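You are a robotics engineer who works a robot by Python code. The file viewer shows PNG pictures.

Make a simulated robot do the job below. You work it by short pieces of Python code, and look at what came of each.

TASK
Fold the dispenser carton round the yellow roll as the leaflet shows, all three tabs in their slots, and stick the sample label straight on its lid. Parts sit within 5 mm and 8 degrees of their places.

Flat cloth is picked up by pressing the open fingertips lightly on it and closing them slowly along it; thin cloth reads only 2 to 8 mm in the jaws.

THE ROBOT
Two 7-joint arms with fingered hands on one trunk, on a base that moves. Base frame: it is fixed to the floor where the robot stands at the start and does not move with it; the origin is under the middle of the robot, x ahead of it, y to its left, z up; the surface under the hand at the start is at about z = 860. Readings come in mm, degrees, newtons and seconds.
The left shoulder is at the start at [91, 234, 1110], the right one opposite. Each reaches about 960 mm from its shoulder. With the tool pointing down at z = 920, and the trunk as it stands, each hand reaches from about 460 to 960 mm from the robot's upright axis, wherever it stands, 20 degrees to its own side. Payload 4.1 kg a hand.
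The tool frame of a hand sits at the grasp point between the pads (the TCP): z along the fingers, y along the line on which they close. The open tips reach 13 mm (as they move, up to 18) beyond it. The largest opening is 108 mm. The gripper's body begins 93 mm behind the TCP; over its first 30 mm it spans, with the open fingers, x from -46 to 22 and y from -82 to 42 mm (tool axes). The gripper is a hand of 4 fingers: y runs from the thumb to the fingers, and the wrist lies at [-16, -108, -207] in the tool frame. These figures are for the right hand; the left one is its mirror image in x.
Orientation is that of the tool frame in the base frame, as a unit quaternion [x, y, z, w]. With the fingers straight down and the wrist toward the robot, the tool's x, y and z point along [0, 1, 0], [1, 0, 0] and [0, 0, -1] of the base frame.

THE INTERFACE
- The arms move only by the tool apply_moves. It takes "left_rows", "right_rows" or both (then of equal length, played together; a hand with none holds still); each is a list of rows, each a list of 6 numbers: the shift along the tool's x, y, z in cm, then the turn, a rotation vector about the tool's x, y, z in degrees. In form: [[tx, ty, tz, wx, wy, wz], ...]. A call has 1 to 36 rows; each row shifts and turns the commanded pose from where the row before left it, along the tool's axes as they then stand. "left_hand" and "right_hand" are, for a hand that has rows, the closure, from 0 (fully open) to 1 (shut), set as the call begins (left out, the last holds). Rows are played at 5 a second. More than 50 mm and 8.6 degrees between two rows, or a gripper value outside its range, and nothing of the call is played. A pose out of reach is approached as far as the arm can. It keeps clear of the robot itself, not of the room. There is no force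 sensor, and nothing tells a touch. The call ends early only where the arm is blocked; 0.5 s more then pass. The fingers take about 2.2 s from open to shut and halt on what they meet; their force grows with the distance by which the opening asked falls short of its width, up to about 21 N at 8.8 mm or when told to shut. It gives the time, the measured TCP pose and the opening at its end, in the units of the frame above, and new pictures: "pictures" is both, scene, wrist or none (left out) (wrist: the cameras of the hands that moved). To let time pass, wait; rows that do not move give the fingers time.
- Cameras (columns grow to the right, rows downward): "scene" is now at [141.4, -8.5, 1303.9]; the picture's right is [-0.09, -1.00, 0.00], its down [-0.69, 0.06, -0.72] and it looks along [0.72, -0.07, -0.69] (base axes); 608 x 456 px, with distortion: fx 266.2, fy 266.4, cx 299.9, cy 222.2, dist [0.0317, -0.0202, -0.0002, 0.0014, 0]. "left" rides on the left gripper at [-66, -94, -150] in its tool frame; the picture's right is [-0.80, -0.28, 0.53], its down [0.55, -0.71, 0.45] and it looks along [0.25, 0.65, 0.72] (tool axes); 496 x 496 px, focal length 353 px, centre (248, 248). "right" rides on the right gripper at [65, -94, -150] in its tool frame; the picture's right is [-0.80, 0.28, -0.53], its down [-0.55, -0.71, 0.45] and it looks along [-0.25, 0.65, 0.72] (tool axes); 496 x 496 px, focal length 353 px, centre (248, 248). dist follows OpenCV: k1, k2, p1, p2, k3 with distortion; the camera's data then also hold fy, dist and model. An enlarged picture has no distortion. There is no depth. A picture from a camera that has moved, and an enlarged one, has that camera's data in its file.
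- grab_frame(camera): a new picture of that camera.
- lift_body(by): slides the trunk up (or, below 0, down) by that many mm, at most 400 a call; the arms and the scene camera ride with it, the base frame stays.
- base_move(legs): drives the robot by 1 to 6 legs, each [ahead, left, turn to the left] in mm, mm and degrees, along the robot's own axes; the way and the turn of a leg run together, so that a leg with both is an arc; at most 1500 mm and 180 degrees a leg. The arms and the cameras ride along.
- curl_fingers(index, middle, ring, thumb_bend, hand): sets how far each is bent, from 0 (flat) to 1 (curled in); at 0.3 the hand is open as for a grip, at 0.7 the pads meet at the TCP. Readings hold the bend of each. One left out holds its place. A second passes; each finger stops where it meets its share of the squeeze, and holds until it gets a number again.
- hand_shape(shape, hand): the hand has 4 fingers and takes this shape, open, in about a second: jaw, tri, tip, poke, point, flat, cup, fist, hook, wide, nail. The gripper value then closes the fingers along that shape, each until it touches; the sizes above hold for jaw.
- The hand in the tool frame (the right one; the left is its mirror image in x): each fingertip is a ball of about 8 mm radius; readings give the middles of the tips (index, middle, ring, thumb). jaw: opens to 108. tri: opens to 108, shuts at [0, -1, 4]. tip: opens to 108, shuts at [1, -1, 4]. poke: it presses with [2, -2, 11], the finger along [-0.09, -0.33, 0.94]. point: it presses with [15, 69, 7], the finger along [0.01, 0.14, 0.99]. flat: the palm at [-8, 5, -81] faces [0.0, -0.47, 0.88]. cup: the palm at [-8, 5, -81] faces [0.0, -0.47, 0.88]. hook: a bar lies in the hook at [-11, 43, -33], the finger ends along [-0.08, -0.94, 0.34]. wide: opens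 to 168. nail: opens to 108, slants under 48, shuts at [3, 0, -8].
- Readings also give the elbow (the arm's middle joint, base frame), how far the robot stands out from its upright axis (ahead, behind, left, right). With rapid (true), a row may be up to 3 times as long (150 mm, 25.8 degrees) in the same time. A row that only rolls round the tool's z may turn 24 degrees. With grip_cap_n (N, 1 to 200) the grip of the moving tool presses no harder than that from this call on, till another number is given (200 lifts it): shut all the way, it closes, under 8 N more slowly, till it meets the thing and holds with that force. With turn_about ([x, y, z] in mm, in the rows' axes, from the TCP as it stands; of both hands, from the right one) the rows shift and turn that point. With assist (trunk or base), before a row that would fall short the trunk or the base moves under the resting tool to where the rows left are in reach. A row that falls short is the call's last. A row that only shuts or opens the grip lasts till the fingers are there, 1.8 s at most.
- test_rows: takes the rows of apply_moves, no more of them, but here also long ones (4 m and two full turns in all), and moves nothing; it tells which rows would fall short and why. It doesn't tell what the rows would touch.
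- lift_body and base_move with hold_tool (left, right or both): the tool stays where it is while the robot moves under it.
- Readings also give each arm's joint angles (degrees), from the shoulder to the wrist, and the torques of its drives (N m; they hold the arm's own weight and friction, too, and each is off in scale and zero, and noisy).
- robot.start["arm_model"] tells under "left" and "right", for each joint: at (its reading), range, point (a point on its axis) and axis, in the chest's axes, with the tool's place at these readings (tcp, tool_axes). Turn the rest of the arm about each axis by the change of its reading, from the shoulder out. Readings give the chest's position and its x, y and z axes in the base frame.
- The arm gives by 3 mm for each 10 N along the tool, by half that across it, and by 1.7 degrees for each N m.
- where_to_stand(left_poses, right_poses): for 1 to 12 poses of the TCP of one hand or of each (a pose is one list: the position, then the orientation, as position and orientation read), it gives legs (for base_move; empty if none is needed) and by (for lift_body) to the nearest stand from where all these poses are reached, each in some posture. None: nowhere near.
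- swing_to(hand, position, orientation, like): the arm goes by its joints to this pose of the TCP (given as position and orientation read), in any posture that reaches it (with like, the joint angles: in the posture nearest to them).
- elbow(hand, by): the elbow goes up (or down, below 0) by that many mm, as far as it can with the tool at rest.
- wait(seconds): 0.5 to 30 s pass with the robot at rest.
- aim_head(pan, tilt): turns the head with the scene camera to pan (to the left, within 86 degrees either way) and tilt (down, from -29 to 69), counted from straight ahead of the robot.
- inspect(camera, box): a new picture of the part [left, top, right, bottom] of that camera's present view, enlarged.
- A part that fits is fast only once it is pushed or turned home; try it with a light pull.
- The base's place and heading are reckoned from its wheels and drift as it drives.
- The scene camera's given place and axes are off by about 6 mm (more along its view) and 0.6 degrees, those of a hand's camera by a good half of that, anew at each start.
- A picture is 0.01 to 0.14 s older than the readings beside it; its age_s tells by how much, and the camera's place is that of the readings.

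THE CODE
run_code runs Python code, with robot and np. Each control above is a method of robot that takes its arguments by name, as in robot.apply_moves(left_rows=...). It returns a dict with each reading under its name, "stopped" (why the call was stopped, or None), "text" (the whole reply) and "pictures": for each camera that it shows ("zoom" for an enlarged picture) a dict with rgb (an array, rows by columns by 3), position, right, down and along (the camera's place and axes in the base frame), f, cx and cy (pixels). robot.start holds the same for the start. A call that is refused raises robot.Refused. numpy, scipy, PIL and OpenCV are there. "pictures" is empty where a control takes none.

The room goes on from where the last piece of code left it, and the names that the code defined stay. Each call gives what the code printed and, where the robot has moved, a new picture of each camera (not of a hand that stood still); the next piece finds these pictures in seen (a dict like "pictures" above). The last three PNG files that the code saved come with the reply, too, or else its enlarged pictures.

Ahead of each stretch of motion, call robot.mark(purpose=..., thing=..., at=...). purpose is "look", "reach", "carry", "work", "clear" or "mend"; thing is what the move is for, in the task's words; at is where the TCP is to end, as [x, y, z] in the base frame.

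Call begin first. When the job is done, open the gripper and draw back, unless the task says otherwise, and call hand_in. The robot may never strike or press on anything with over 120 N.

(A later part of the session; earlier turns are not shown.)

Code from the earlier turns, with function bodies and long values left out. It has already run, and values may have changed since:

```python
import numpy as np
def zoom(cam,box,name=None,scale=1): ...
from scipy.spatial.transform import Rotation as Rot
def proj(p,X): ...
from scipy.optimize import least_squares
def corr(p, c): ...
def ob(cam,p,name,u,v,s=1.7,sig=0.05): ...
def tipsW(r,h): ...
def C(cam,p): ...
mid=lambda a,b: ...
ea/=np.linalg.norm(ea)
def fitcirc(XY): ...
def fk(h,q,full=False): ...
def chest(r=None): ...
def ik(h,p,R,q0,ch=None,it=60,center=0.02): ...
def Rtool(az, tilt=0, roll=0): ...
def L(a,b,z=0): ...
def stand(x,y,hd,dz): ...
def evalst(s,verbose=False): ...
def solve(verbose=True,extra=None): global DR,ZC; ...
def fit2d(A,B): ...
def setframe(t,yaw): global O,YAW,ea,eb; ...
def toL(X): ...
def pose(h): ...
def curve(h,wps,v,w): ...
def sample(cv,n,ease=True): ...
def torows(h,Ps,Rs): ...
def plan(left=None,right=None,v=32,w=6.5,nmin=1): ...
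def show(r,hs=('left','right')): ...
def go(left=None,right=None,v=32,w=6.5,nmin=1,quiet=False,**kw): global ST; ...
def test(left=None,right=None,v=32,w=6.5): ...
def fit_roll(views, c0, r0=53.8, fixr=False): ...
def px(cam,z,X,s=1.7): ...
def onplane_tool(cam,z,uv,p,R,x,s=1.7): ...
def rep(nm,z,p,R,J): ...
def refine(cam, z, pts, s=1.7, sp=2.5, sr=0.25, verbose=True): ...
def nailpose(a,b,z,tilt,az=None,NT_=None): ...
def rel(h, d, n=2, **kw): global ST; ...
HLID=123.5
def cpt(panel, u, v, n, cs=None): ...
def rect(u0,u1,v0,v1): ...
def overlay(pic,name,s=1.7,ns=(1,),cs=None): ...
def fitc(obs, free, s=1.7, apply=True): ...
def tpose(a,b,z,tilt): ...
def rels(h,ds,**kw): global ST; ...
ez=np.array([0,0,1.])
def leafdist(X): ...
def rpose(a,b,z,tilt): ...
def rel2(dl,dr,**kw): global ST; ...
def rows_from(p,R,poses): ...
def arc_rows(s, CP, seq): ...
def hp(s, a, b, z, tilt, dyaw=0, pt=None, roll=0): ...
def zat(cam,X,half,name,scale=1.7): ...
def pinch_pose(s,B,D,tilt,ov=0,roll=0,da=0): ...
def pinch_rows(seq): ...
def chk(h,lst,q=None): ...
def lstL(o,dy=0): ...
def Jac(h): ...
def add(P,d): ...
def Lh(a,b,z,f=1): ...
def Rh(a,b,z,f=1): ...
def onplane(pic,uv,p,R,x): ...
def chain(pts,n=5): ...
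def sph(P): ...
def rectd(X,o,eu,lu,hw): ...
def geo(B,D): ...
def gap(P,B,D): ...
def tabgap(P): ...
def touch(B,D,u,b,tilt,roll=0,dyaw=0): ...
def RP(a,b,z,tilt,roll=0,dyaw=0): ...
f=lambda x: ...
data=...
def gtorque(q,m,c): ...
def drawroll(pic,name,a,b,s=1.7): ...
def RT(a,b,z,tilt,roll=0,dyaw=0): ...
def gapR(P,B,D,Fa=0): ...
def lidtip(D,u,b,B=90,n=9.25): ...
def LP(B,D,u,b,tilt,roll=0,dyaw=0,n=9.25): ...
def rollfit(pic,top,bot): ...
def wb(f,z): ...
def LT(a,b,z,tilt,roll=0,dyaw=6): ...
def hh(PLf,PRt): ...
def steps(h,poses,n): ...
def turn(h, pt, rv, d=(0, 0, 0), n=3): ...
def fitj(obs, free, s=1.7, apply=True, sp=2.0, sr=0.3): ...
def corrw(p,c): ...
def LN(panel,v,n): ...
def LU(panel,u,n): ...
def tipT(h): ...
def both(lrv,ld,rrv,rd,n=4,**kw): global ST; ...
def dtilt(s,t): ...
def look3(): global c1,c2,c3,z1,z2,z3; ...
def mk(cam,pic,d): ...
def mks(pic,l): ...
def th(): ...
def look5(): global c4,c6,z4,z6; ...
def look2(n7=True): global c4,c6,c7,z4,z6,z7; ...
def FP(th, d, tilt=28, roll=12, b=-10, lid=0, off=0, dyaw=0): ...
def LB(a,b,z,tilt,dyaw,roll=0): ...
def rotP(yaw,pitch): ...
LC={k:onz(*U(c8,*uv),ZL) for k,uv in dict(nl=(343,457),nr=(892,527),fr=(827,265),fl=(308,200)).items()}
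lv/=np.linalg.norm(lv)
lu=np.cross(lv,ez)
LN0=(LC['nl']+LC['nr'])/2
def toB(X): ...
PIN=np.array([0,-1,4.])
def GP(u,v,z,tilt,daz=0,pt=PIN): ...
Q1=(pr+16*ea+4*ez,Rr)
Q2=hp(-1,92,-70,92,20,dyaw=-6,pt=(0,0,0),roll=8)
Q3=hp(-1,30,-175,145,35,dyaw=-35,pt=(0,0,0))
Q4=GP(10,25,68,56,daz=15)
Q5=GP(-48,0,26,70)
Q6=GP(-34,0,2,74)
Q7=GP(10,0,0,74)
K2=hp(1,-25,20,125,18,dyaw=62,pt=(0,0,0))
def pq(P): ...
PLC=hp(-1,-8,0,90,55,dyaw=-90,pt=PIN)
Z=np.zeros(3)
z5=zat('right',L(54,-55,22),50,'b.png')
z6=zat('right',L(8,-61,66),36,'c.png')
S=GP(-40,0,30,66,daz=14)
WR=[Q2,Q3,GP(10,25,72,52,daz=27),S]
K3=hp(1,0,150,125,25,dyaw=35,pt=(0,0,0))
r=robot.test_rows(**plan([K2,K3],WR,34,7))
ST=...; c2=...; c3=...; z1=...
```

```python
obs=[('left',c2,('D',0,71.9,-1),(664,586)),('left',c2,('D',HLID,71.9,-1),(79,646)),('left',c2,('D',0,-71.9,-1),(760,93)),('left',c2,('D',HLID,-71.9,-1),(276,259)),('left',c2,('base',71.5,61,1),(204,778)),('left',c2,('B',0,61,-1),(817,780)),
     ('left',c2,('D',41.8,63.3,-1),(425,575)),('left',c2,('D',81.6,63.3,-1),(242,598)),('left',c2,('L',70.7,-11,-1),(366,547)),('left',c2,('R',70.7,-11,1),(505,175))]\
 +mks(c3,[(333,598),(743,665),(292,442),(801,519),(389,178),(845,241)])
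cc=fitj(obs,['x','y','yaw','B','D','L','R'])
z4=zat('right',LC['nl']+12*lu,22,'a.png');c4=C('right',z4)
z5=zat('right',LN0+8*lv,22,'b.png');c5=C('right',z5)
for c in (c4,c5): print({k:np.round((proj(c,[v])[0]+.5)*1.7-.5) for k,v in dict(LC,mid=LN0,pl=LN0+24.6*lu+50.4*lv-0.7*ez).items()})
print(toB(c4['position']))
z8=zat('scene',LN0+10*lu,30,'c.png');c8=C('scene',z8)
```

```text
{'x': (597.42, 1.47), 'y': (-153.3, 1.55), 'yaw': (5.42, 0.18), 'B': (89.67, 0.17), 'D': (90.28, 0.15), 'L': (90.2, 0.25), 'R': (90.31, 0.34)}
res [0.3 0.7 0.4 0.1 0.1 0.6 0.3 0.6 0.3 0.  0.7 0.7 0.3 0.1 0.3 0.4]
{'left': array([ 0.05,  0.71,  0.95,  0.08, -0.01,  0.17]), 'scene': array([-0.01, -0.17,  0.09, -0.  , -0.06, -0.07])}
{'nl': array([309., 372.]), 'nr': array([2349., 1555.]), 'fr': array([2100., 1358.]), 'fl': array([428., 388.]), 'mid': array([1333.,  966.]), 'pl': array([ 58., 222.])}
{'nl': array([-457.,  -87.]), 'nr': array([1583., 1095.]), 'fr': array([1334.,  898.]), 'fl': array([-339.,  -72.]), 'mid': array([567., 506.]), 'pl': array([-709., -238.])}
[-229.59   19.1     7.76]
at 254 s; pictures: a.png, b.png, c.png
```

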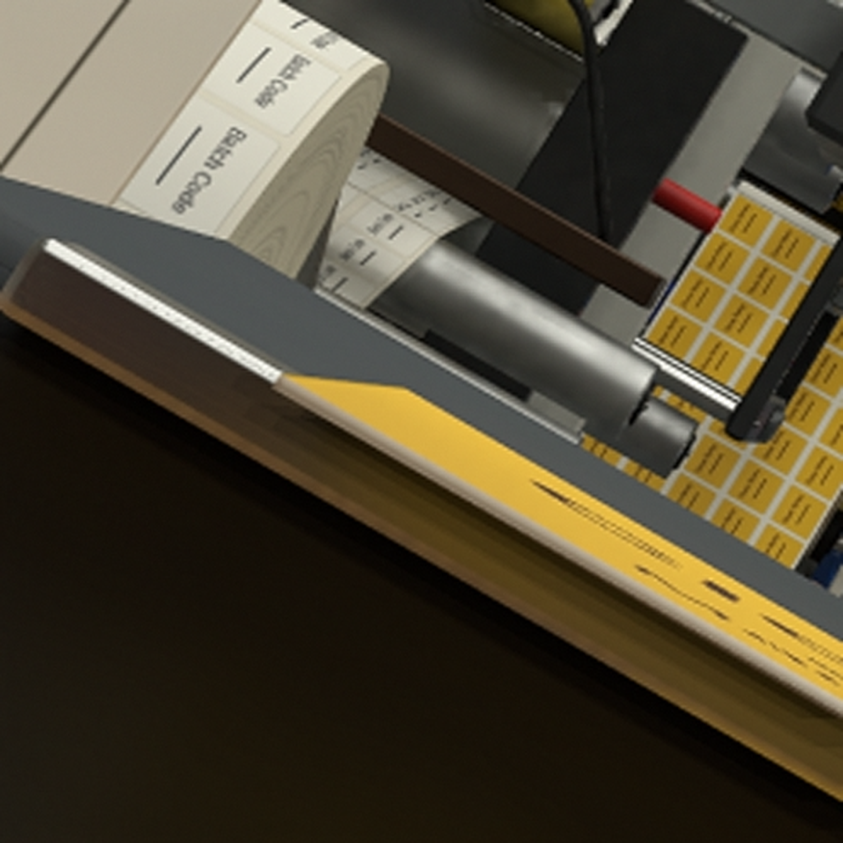

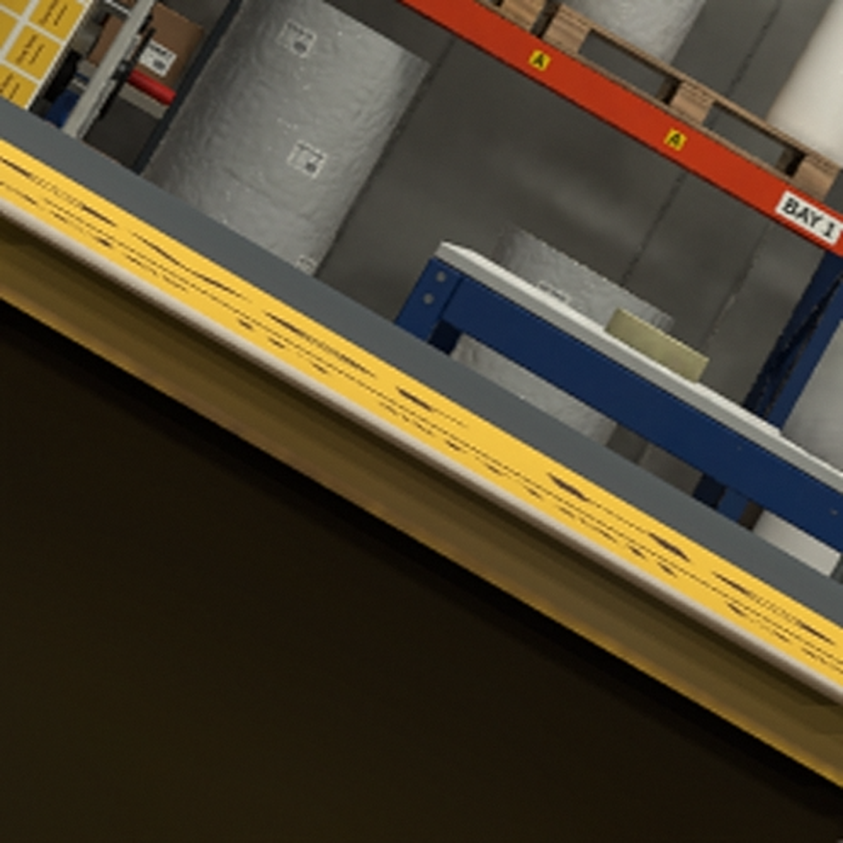

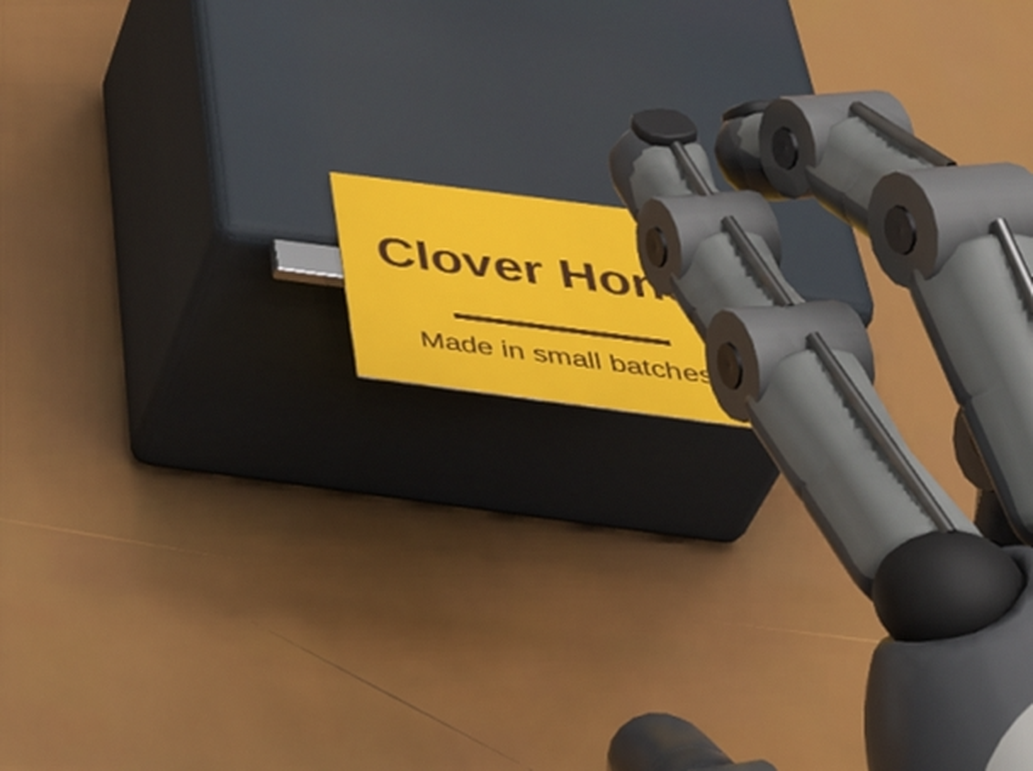

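```python
LN0=LN0+np.array([0,0,-0.8])
G1=GP(-24,0,4,70,daz=13);G2=GP(11.5,0,0,72,daz=12)
r=robot.test_rows(**plan(None,[G1,G2],14,4));print(r['text'][:300])
robot.mark(purpose='reach',thing='sample label',at=[float(x) for x in G2[0]])
go(right=[G1,G2],v=10,w=4,right_hand=0.72,grip_cap_n=10)
print(np.round(toB(tipsW(ST,'right')),1))
z1=zat('right',LN0+12*lu,70,'a.png');c1=C('right',z1)
z8=zat('scene',LN0+10*lu,30,'c.png');c8=C('scene',z8)
```

```text
every row is in reach
right fingertips at the last pose, as now bent (base frame): [[518.0, -419.0, 990.0], [525.0, -436.0, 992.0], [453.0, -480.0, 948.0], [488.0, -445.0, 882.0]]
t 255.8 stopped: None
right [ 500.9 -433.3  937. ] L [-122.56 -269.62   75.7 ] open 33.1 tri q [-23.2, -0.5, -2.0, 123.4, -16.7, 8.3, 17.6] elbow [-41.9, -568.9, 845.5]
   tips L [[-115.1, -257.8, 95.2], [-109.5, -276.9, 95.8], [-172.8, -310.9, 87.5], [-127.4, -272.7, 53.3]] tool [[9.5, 21.7, 3.7], [-10.4, 22.5, 4.0], [-27.0, -7.1, -59.9], [-1.8, -23.0, 1.8]]
   err right [ 1.34  0.05 -1.09] [0.04 0.13 0.24] rows 8
[[ 17.4  10.6  20.6]
 [ 22.2  -8.8  21.2]
 [-42.7 -39.8  12.9]
 [  4.5  -3.7 -21.3]]
at 256 s; pictures: scene, right, a.png, c.png
```

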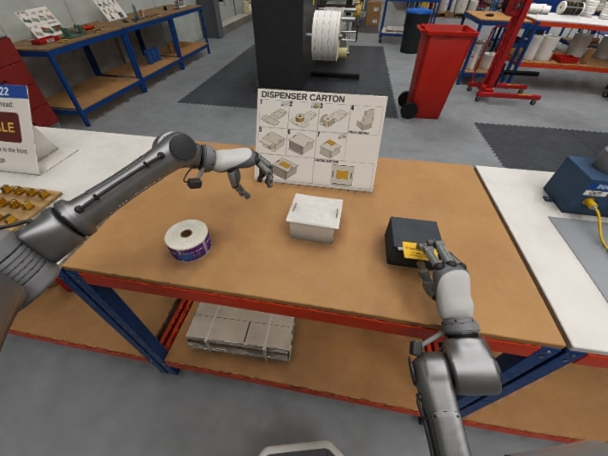

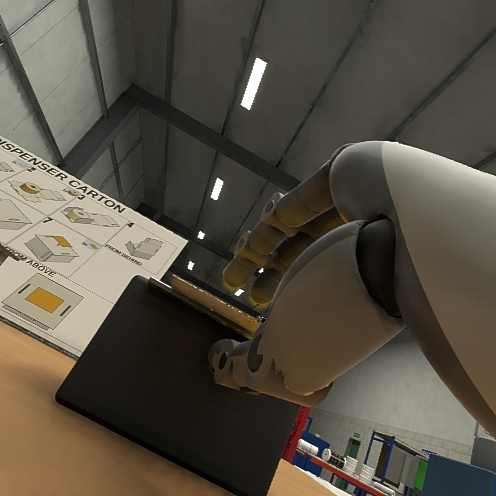

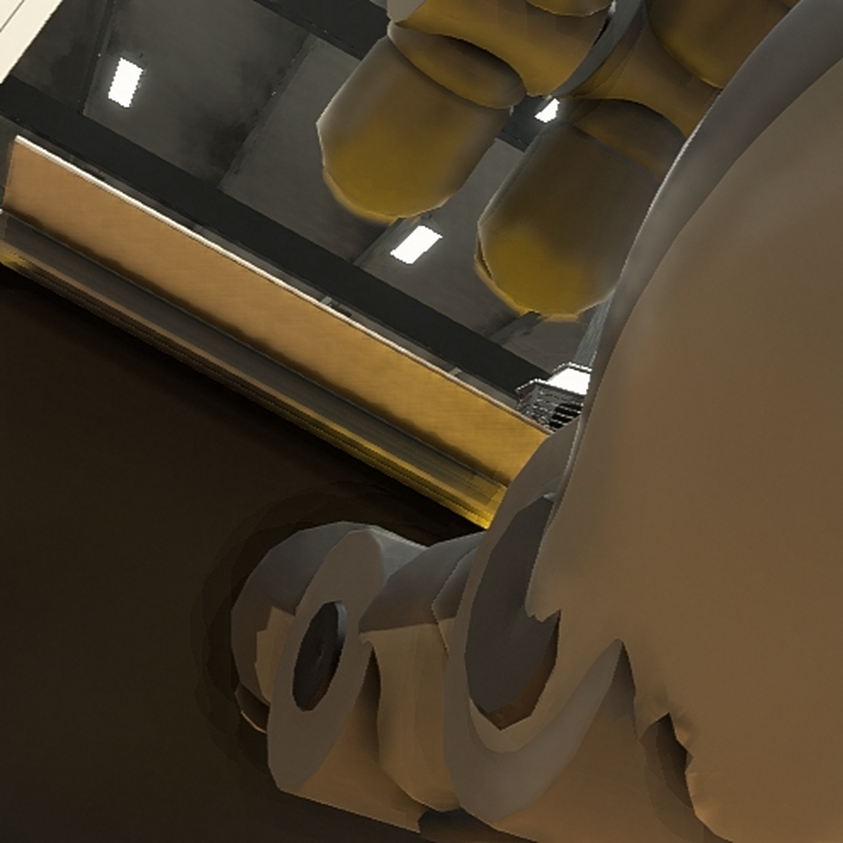

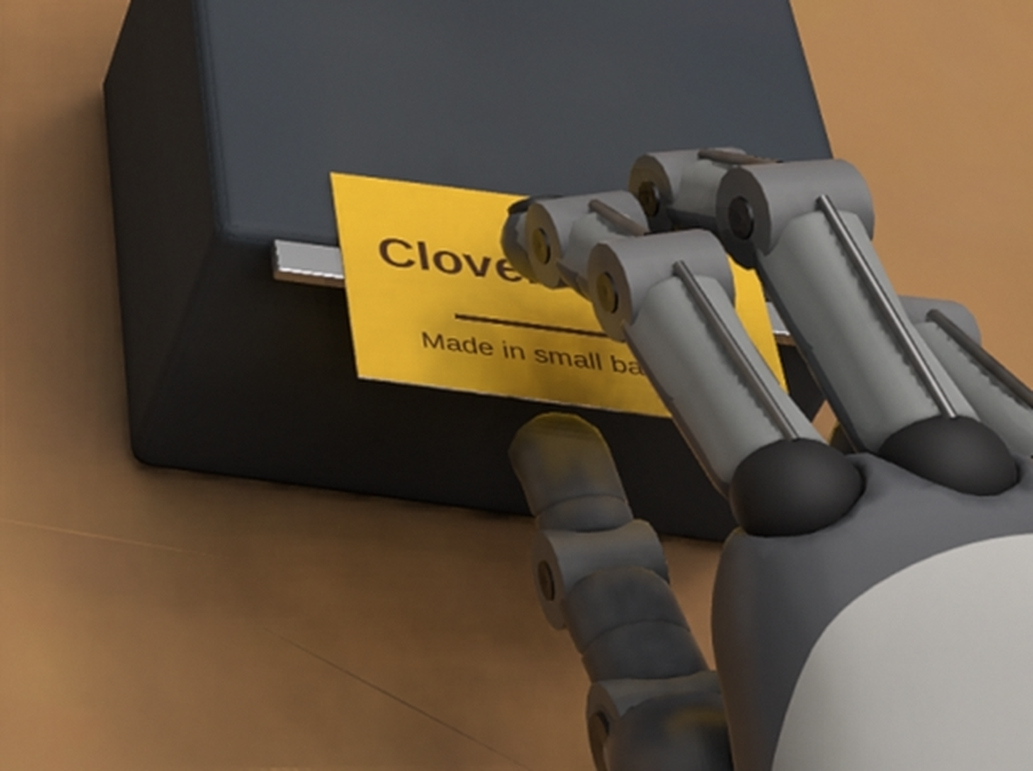

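```python
print((proj(c1,[LC['nl']-0.8*ez,LN0]+list(tipsW(ST,'right')))+.5)*1.7-.5)
print((proj(c8,list(tipsW(ST,'right')))+.5)*1.7-.5)
robot.mark(purpose='reach',thing='sample label',at=[float(x) for x in pose('right')[0]])
ST=robot.apply_moves(right_rows=[[0,0,0,0,0,0]],right_hand=1.0,grip_cap_n=10);show(ST,['right'])
print(np.round(toB(tipsW(ST,'right')),1))
z1=zat('right',LN0+12*lu,70,'a.png');c1=C('right',z1)
z8=zat('scene',LN0+10*lu,30,'c.png');c8=C('scene',z8)
```

```text
[[  22.21  163.04]
 [ 430.39  387.78]
 [ 386.15  163.08]
 [ 554.74  266.91]
 [1173.07  412.16]
 [ 342.02  654.09]]
[[536.95 253.07]
 [645.97 244.91]
 [888.55 593.75]
 [556.75 463.97]]
t 257.7 stopped: None
right [ 499.8 -432.4  938.7] L [-123.57 -268.62   77.4 ] open 0.0 tri q [-23.2, -0.5, -2.0, 123.5, -16.7, 8.2, 17.6] elbow [-41.9, -568.9, 845.5]
   tips L [[-119.8, -257.4, 81.1], [-115.2, -275.8, 80.3], [-174.9, -309.6, 89.1], [-124.0, -267.4, 68.7]] tool [[9.9, 5.5, 5.0], [-9.1, 4.7, 5.1], [-26.6, -7.4, -60.7], [1.3, -8.3, 2.6]]
[[ 12.7  11.2   6.5]
 [ 16.5  -7.4   5.7]
 [-44.7 -38.4  14.5]
 [  8.1   1.5  -5.9]]
at 258 s; pictures: scene, right, a.png, c.png
```

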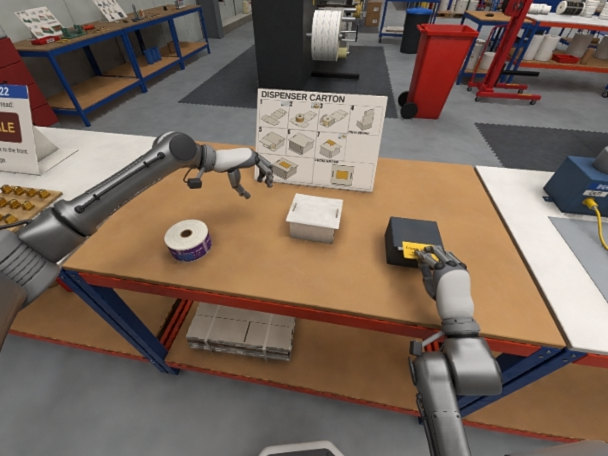

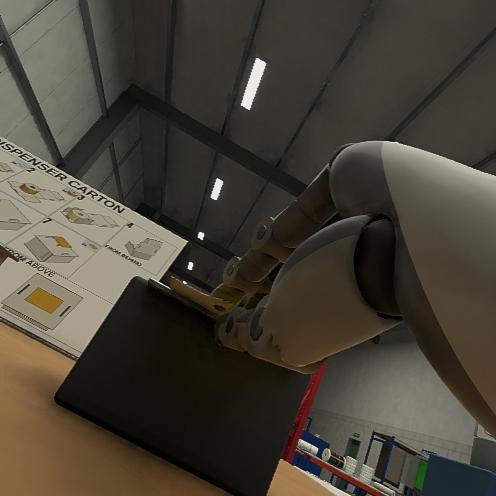

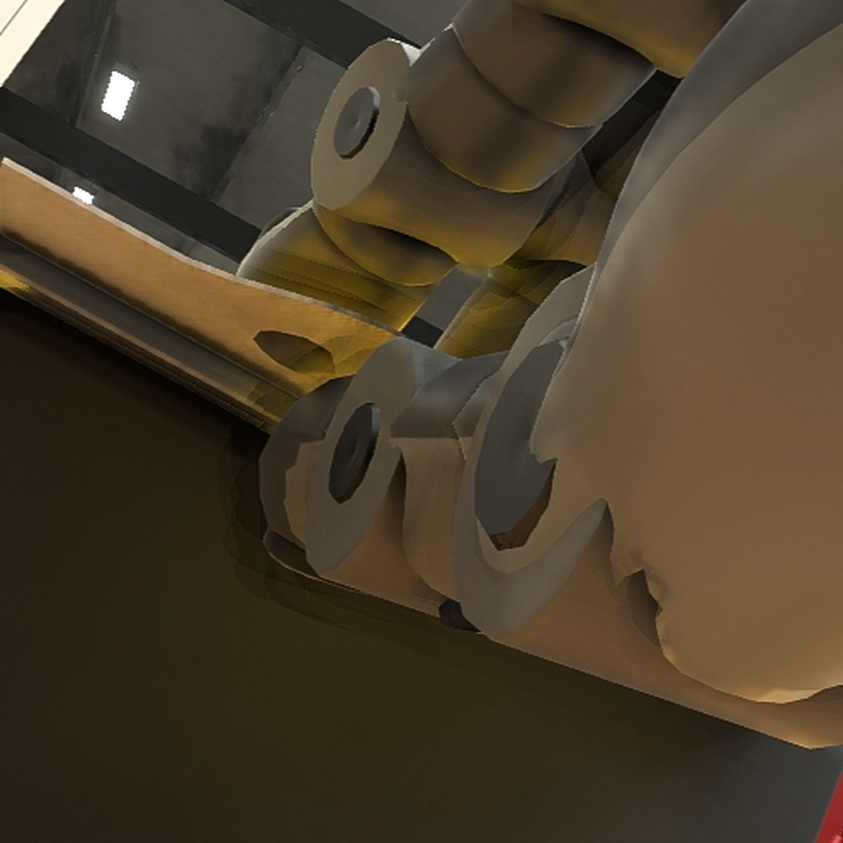

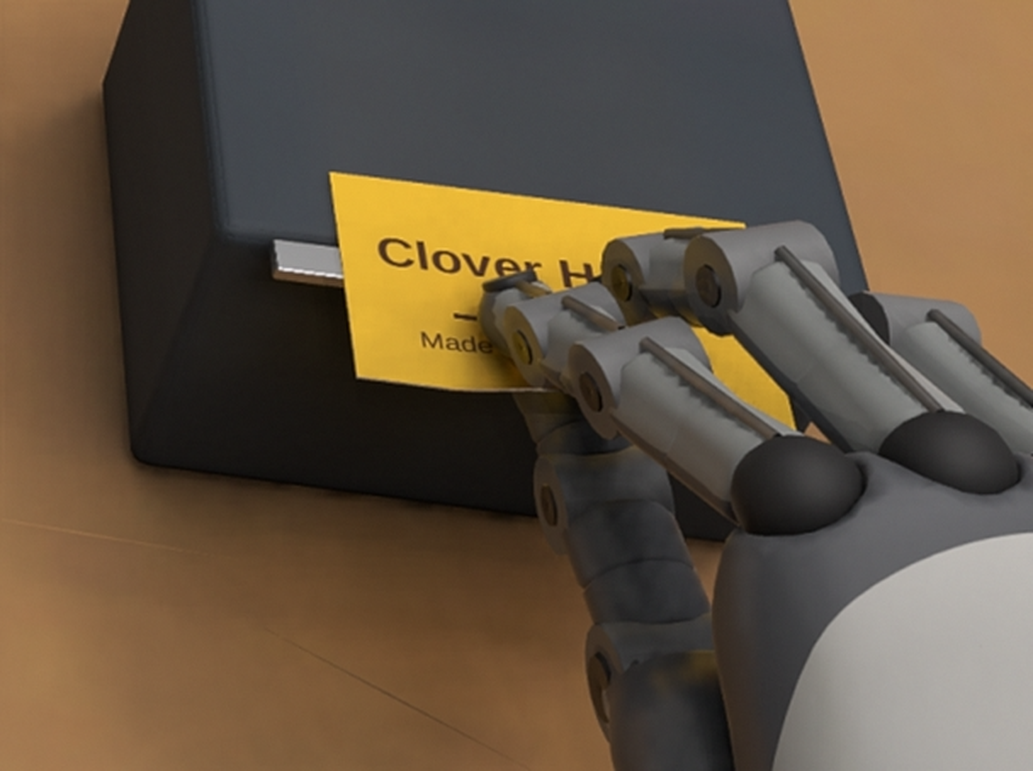

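```python
p,R=pose('right');g0=toB(p+R@PIN);print(g0)
PP=[GP(g0[0]+1.5,g0[1],g0[2]+7,69.5,12),GP(g0[0]+4,g0[1],g0[2]+17,66,12)]
robot.mark(purpose='work',thing='sample label (peel it off)',at=[float(x) for x in PP[-1][0]])
go(right=PP,v=3,w=2)
print(np.round(toB(tipsW(ST,'right')),1),ST['right_joint torques'])
z1=zat('right',LN0+22*lu+10*ez,70,'a.png');c1=C('right',z1)
z8=zat('scene',LN0+15*lu+10*ez,30,'c.png');c8=C('scene',z8)
```

```text
[11.86  0.92  0.61]
t 259.8 stopped: None
right [ 504.  -432.1  952.3] L [-119.36 -268.72   91.  ] open 0.0 tri q [-22.2, 2.4, -3.7, 129.1, -18.0, -4.4, 20.1] elbow [-30.9, -582.9, 846.6]
   tips L [[-117.0, -259.2, 90.6], [-114.5, -277.7, 90.7], [-177.8, -312.0, 116.0], [-121.0, -269.4, 77.5]] tool [[8.7, 1.4, 4.4], [-9.9, 0.8, 2.4], [-27.5, -4.0, -71.7], [-0.3, -13.1, 3.8]]
   err right [ 0.01 -0.35 -3.75] [ 0.42 -0.14 -0.46] rows 8
[[ 15.4   9.3  16. ]
 [ 17.1  -9.3  16.1]
 [-47.7 -40.7  41.4]
 [ 10.9  -0.7   2.9]] [4.17, 1.73, 3.84, 16.65, -1.36, 3.23, -0.05]
at 260 s; pictures: scene, right, a.png, c.png
```

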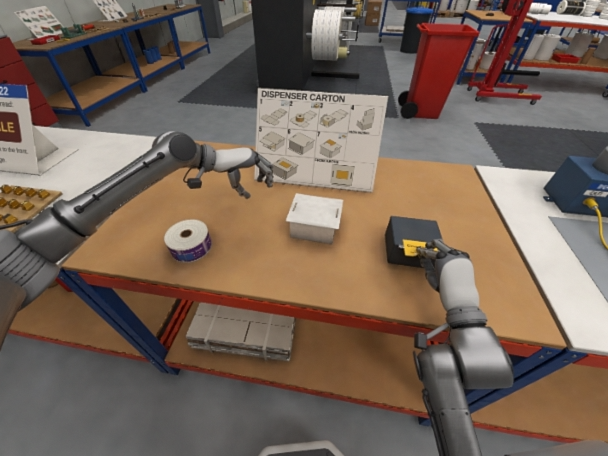

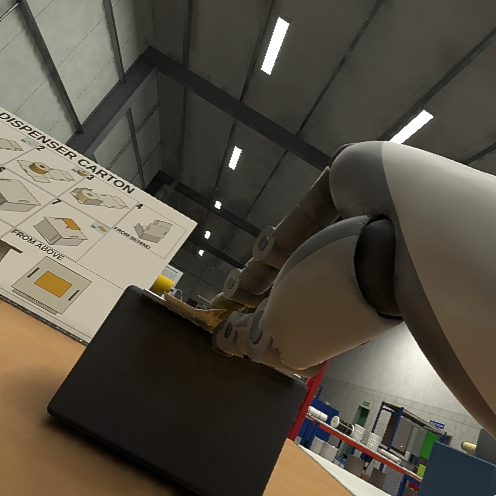

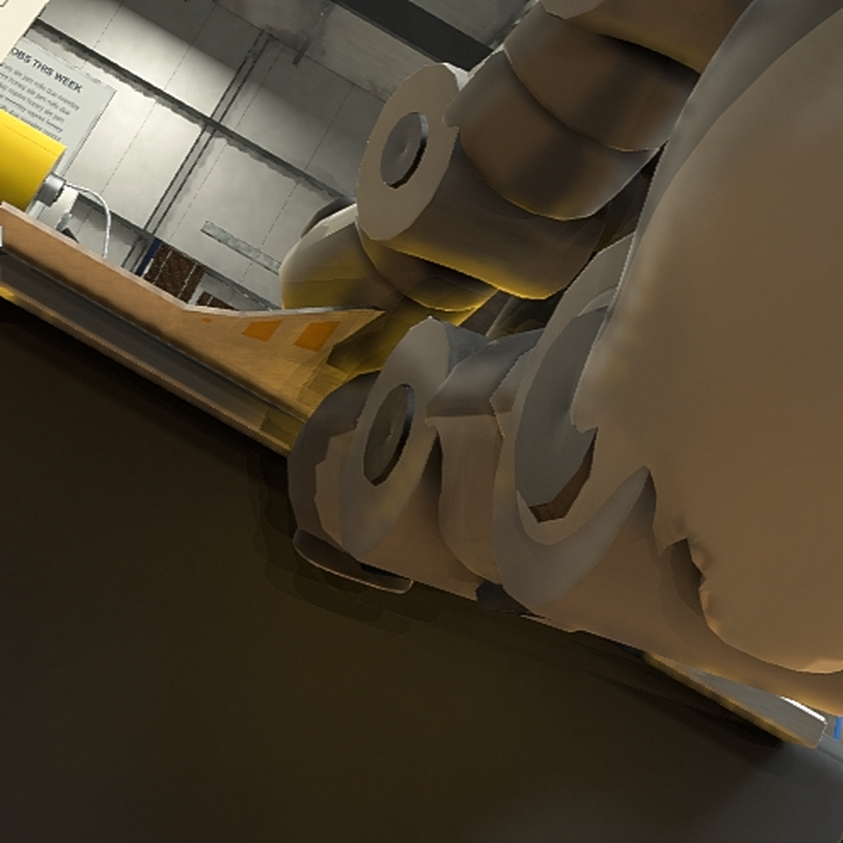

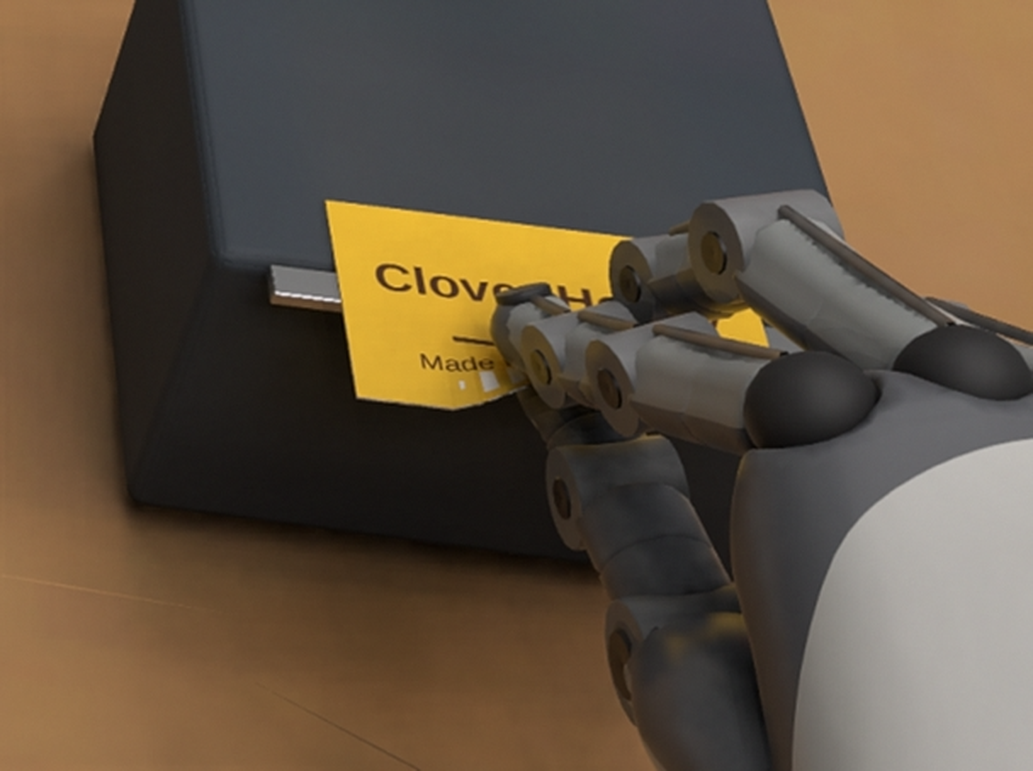

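```python
z1=zat('right',LN0+12*lu+20*lv+3*ez,42,'a.png');c1=C('right',z1)
z8=zat('scene',LN0+15*lu+8*lv+3*ez,14,'b.png');c8=C('scene',z8)
z9=zat('scene',LN0+25*lu-30*lv+3*ez,14,'c.png');c9=C('scene',z9)
print(ST['chest position'],ST['trunk travel left (down, up)'],ST['right_bend'])
print(ST['text'][:1500])
```

```text
[-77.5, -333.5, 1213.1] [-719.0, 221.0] [0.7, 0.72, 1.0, 0.7]
time_s: 259.8
left_position: [576.3, 0.3, 985.0]
left_orientation: [0.91, 0.353, 0.079, 0.202]
left_opening: 53.6
left_shape: fingers
left_bend: [0.61, 0.6, 0.71, 0.44]
left_fingertips: [[-9.7, 20.8, 4.2], [9.7, 20.9, 4.5], [26.2, 5.8, -1.7], [5.5, -46.6, 2.1]]
left_joint angles: [56.7, 42.6, -44.2, 89.4, 96.3, -46.2, -30.9]
left_joint torques: [24.32, 6.39, 11.93, 4.42, -0.4, 0.92, 0.1]
left_elbow: [121.3, 211.8, 1093.8]
right_position: [504.0, -432.1, 952.3]
right_orientation: [0.484, 0.683, 0.448, 0.313]
right_opening: 0.0
right_shape: tri
right_bend: [0.7, 0.72, 1.0, 0.7]
right_fingertips: [[8.7, 1.4, 4.4], [-9.9, 0.8, 2.4], [-27.5, -4.0, -71.7], [-0.3, -13.1, 3.8]]
right_joint angles: [-22.2, 2.4, -3.7, 129.1, -18.0, -4.4, 20.1]
right_joint torques: [4.17, 1.73, 3.84, 16.65, -1.36, 3.23, -0.05]
right_elbow: [-30.9, -582.9, 846.6]
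right joints allow a turn about the tool's z of: [10.0, -110.0]
trunk travel left (down, up): [-719.0, 221.0]
robot x, y, heading: [-80.1, -336.1, 22.6]
stands out: [781.0, 289.0, 510.0, 368.0]
chest position: [-77.5, -333.5, 1213.1]
chest axes: [[0.9234, 0.3837, -0.0041], [-0.3837, 0.9234, -0.0002], [0.0037, 0.0017, 1.0]]
head pan, tilt: [-5.4, 43.6]
at 260 s; pictures: a.png, b.png, c.png
```

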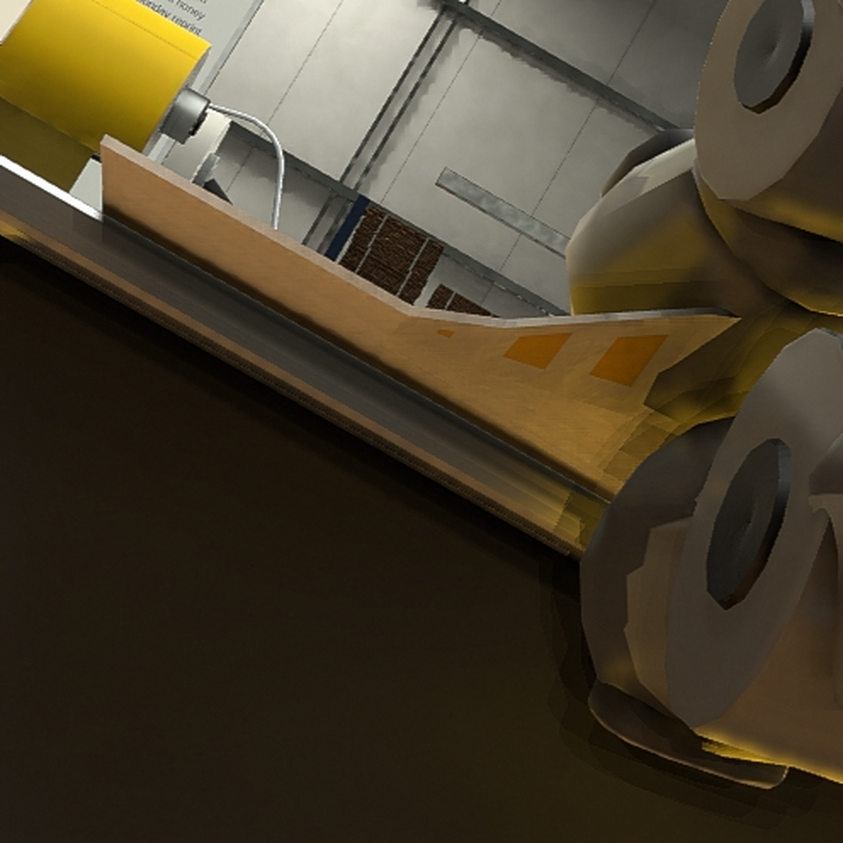

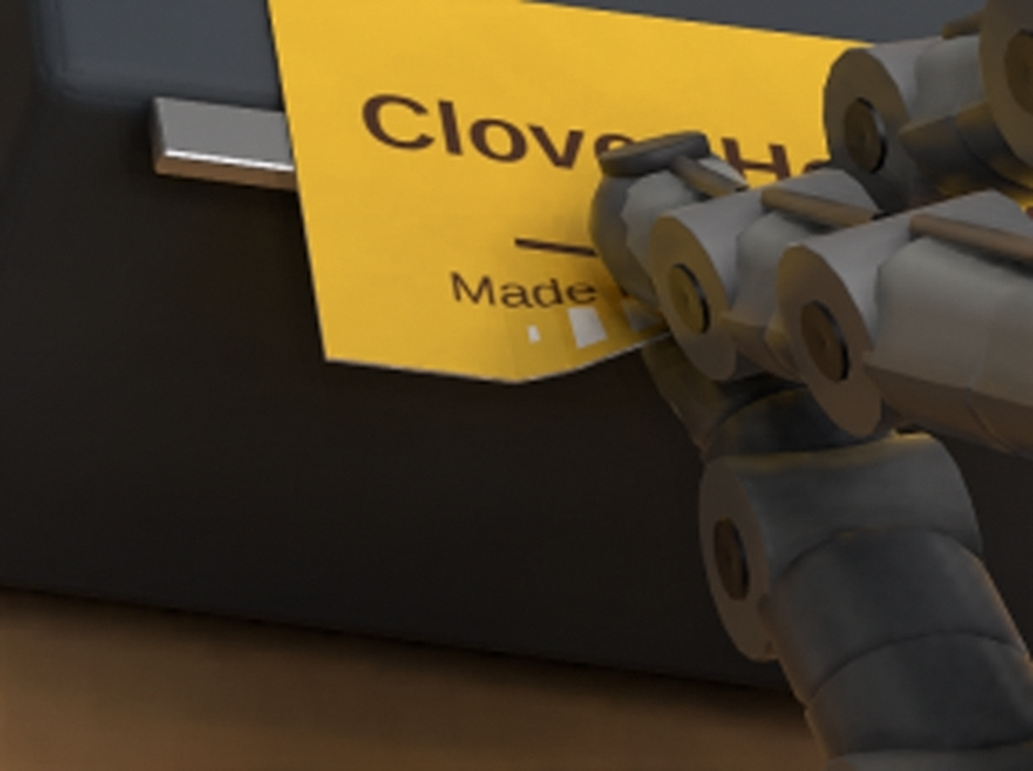

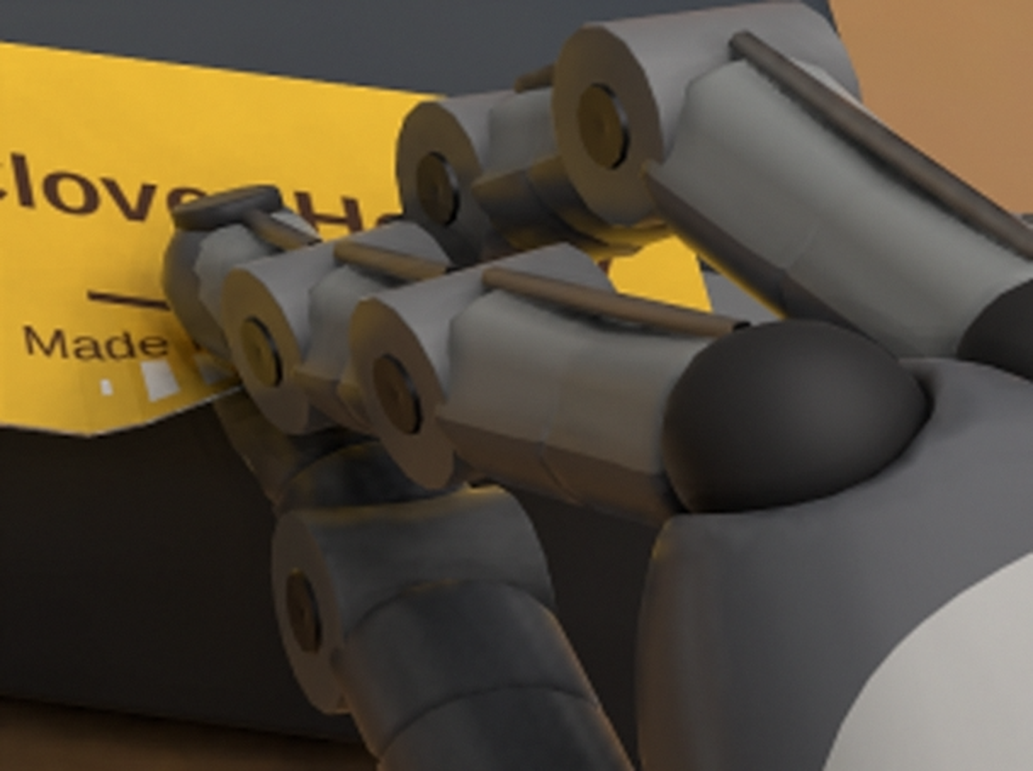

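```python
cp,cR=chest()
def gt(h,q,x):
    P_,Rt,pts,axs=fk(h,np.array(q,float),True);sg=np.array([1 if h=='left' else -1,1,1])
    X=P_+Rt@(np.array(x[1:4])*sg)
    return np.array([np.cross((X-pts[j])/1000,[0,0,9.81*x[0]])@axs[j] for j in (4,5,6)])
D_=[('left',q,t) for q,t in data]+[('left',ST['left_joint angles'],ST['left_joint torques']),
 ('left',[57.6,18.2,-28.0,56.7,115.8,-79.3,-71.6],[23.58,1.83,6.34,7.45,0.34,0.43,0.13]),
 ('right',[26.8,39.6,-19.6,104.5,106.3,-45.4,-57.0],[17.58,9.05,9.43,7.78,0.41,0.89,-0.08]),
 ('right',[60.1,31.8,-34.4,54.0,102.8,-74.8,-50.4],[26.3,9.22,8.08,6.55,0.32,0.33,-0.04])]
f=lambda x:np.concatenate([gt(h,q,x)-np.array(t[4:]) for h,q,t in D_]+[(x[1:4]-[15,-60,-150])/200])
s=least_squares(f,[1.5,15,-60,-150]);print(np.round(s.x,2),np.round(s.fun,2))
print('now gravity',gt('right',ST['right_joint angles'],s.x),'read',ST['right_joint torques'][4:])
P_,Rt,pts,axs=fk('right',np.array(ST['right_joint angles'],float),True)
J=(np.cross(axs,P_-pts)@cR.T)/1000@np.stack([lu,lv,ez],1);print(np.round(J,3))
```

```text
[   1.51   11.12  -56.93 -154.51] [ 0.08  0.03 -0.05  0.04 -0.08 -0.01 -0.05  0.03 -0.12  0.   -0.06 -0.03  0.45 -0.17 -0.07 -0.24 -0.22  0.17 -0.09  0.02  0.07 -0.02  0.02 -0.02]
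now gravity [-0.82  0.95  0.07] read [-1.36, 3.23, -0.05]
[[ 0.25  0.2   0.41]
 [ 0.02 -0.08  0.02]
 [ 0.06 -0.5   0.04]
 [-0.11 -0.    0.55]
 [ 0.01  0.04 -0.05]
 [-0.04  0.07  0.22]
 [-0.01  0.04  0.02]]
at 260 s; pictures: none, as the robot has not moved
```

```python
def fest():
    q=ST['right_joint angles'];P_,Rt,pts,axs=fk('right',np.array(q,float),True)
    print('excess wrist torque',np.round(np.array(ST['right_joint torques'][4:])-gt('right',q,GM),2),'all',ST['right_joint torques'])
GM=s.x
PP=[GP(11.5,0.9,2.5,70,12),GP(5,0.9,-0.5,72,12)]
robot.mark(purpose='work',thing='sample label (draw it off the peel plate)',at=[float(x) for x in PP[-1][0]])
go(right=PP,v=3,w=2)
print(np.round(toB(tipsW(ST,'right')),1));fest()
z1=zat('right',LN0+12*lu+10*lv+3*ez,60,'a.png');c1=C('right',z1)
z8=zat('scene',LN0+15*lu+5*ez,30,'c.png');c8=C('scene',z8)
```

```text
t 261.9 stopped: None
right [ 497.6 -434.3  941.4] L [-125.94 -270.3    80.1 ] open 0.0 tri q [-24.0, -0.3, -2.3, 124.3, -16.8, 8.3, 17.5] elbow [-45.2, -569.7, 847.8]
   tips L [[-122.4, -258.9, 82.5], [-119.7, -278.2, 82.0], [-186.1, -314.5, 98.6], [-126.3, -269.5, 70.5]] tool [[10.1, 4.3, 5.2], [-9.2, 3.0, 3.3], [-27.5, -4.0, -71.7], [0.9, -9.2, 2.8]]
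   err right [ 4.6  -0.93  3.81] [-0.23 -0.1   0.11] rows 8
[[ 10.    9.8   7.9]
 [ 11.9  -9.5   7.4]
 [-56.1 -42.8  24. ]
 [  5.7  -0.6  -4.1]]
excess wrist torque [-0.05  0.37  0.07] all [-3.61, -0.18, -0.32, 10.7, -0.84, 1.29, 0.14]
at 262 s; pictures: scene, right, a.png, c.png
```

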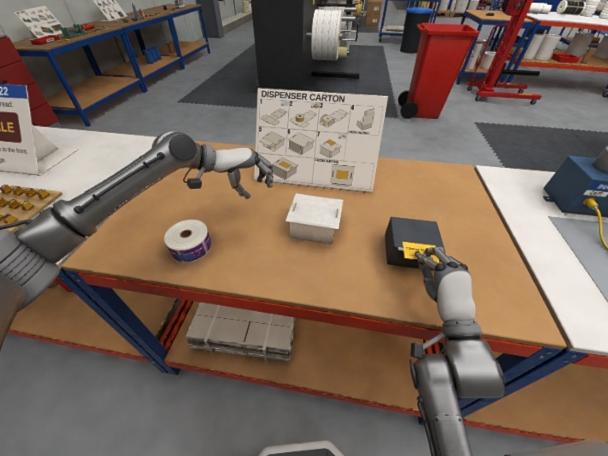

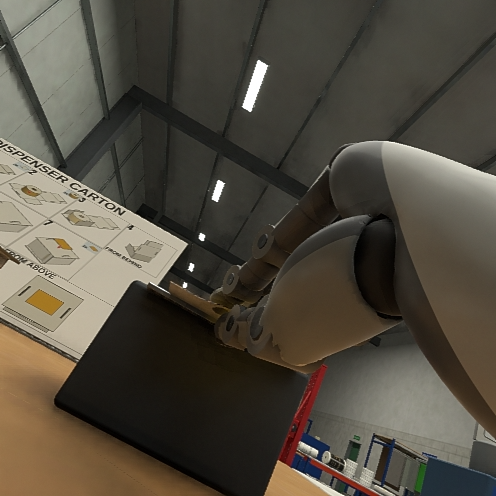

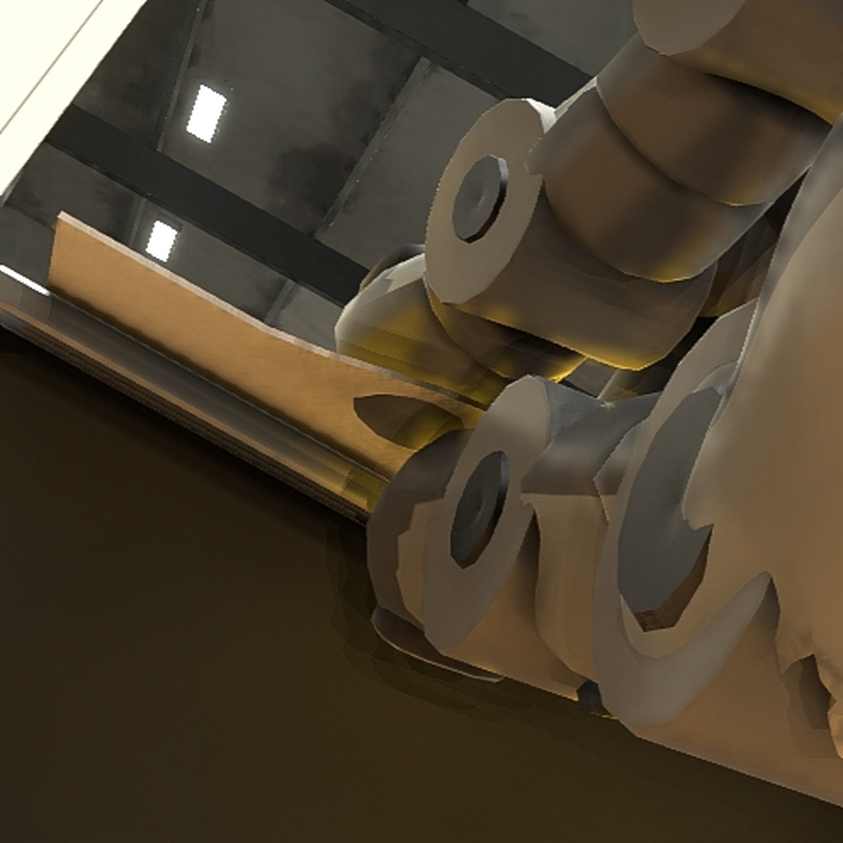

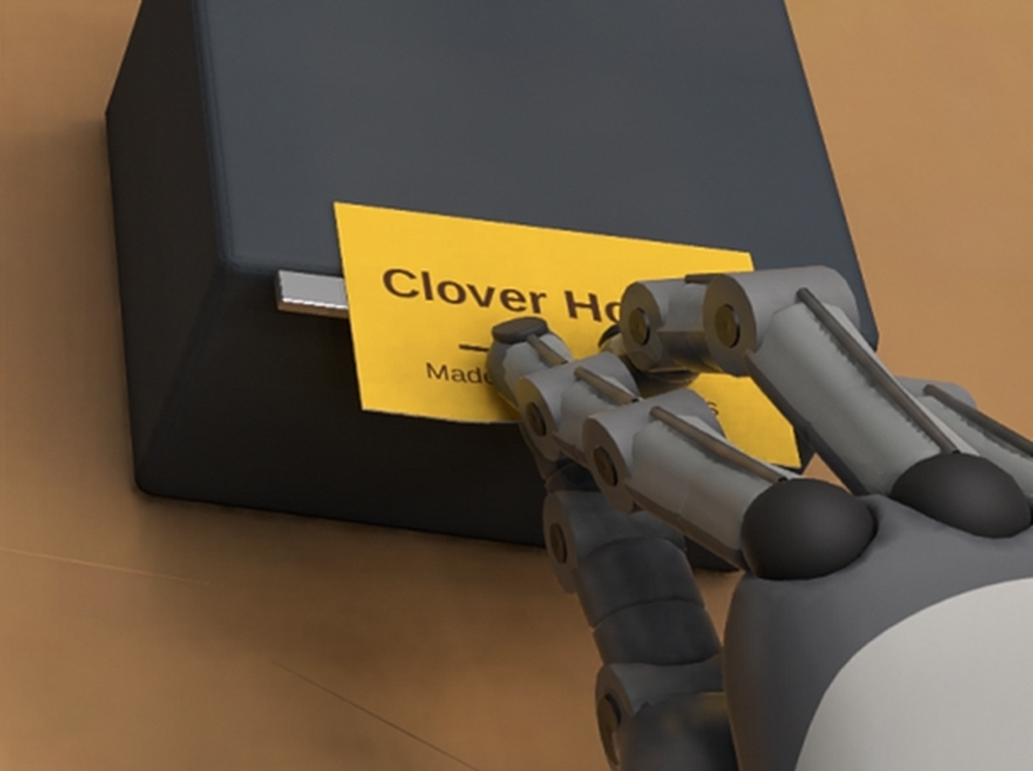

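```python
ST=robot.wait(seconds=2.0);show(ST,['right'])
print(np.round(toB(tipsW(ST,'right')),1));fest()
z1=zat('right',LN0+12*lu+10*lv+3*ez,60,'a.png');c1=C('right',z1)
z8=zat('scene',LN0+15*lu+5*ez,30,'c.png');c8=C('scene',z8)
```

```text
t 263.9 stopped: None
right [ 497.3 -434.5  941.4] L [-126.26 -270.47   80.1 ] open 0.0 tri q [-24.0, -0.3, -2.4, 124.3, -16.8, 8.3, 17.5] elbow [-45.2, -569.7, 847.8]
   tips L [[-122.8, -259.1, 82.5], [-119.3, -277.2, 82.2], [-186.4, -314.6, 98.6], [-126.6, -269.7, 70.5]] tool [[10.1, 4.3, 5.2], [-8.3, 3.5, 4.1], [-27.5, -4.0, -71.7], [0.9, -9.2, 2.8]]
[[  9.7   9.7   7.9]
 [ 12.3  -8.6   7.6]
 [-56.5 -42.9  24. ]
 [  5.3  -0.7  -4.1]]
excess wrist torque [0.03 0.43 0.05] all [-3.14, 0.28, -0.02, 10.46, -0.76, 1.35, 0.12]
at 264 s; pictures: scene, a.png, c.png
```

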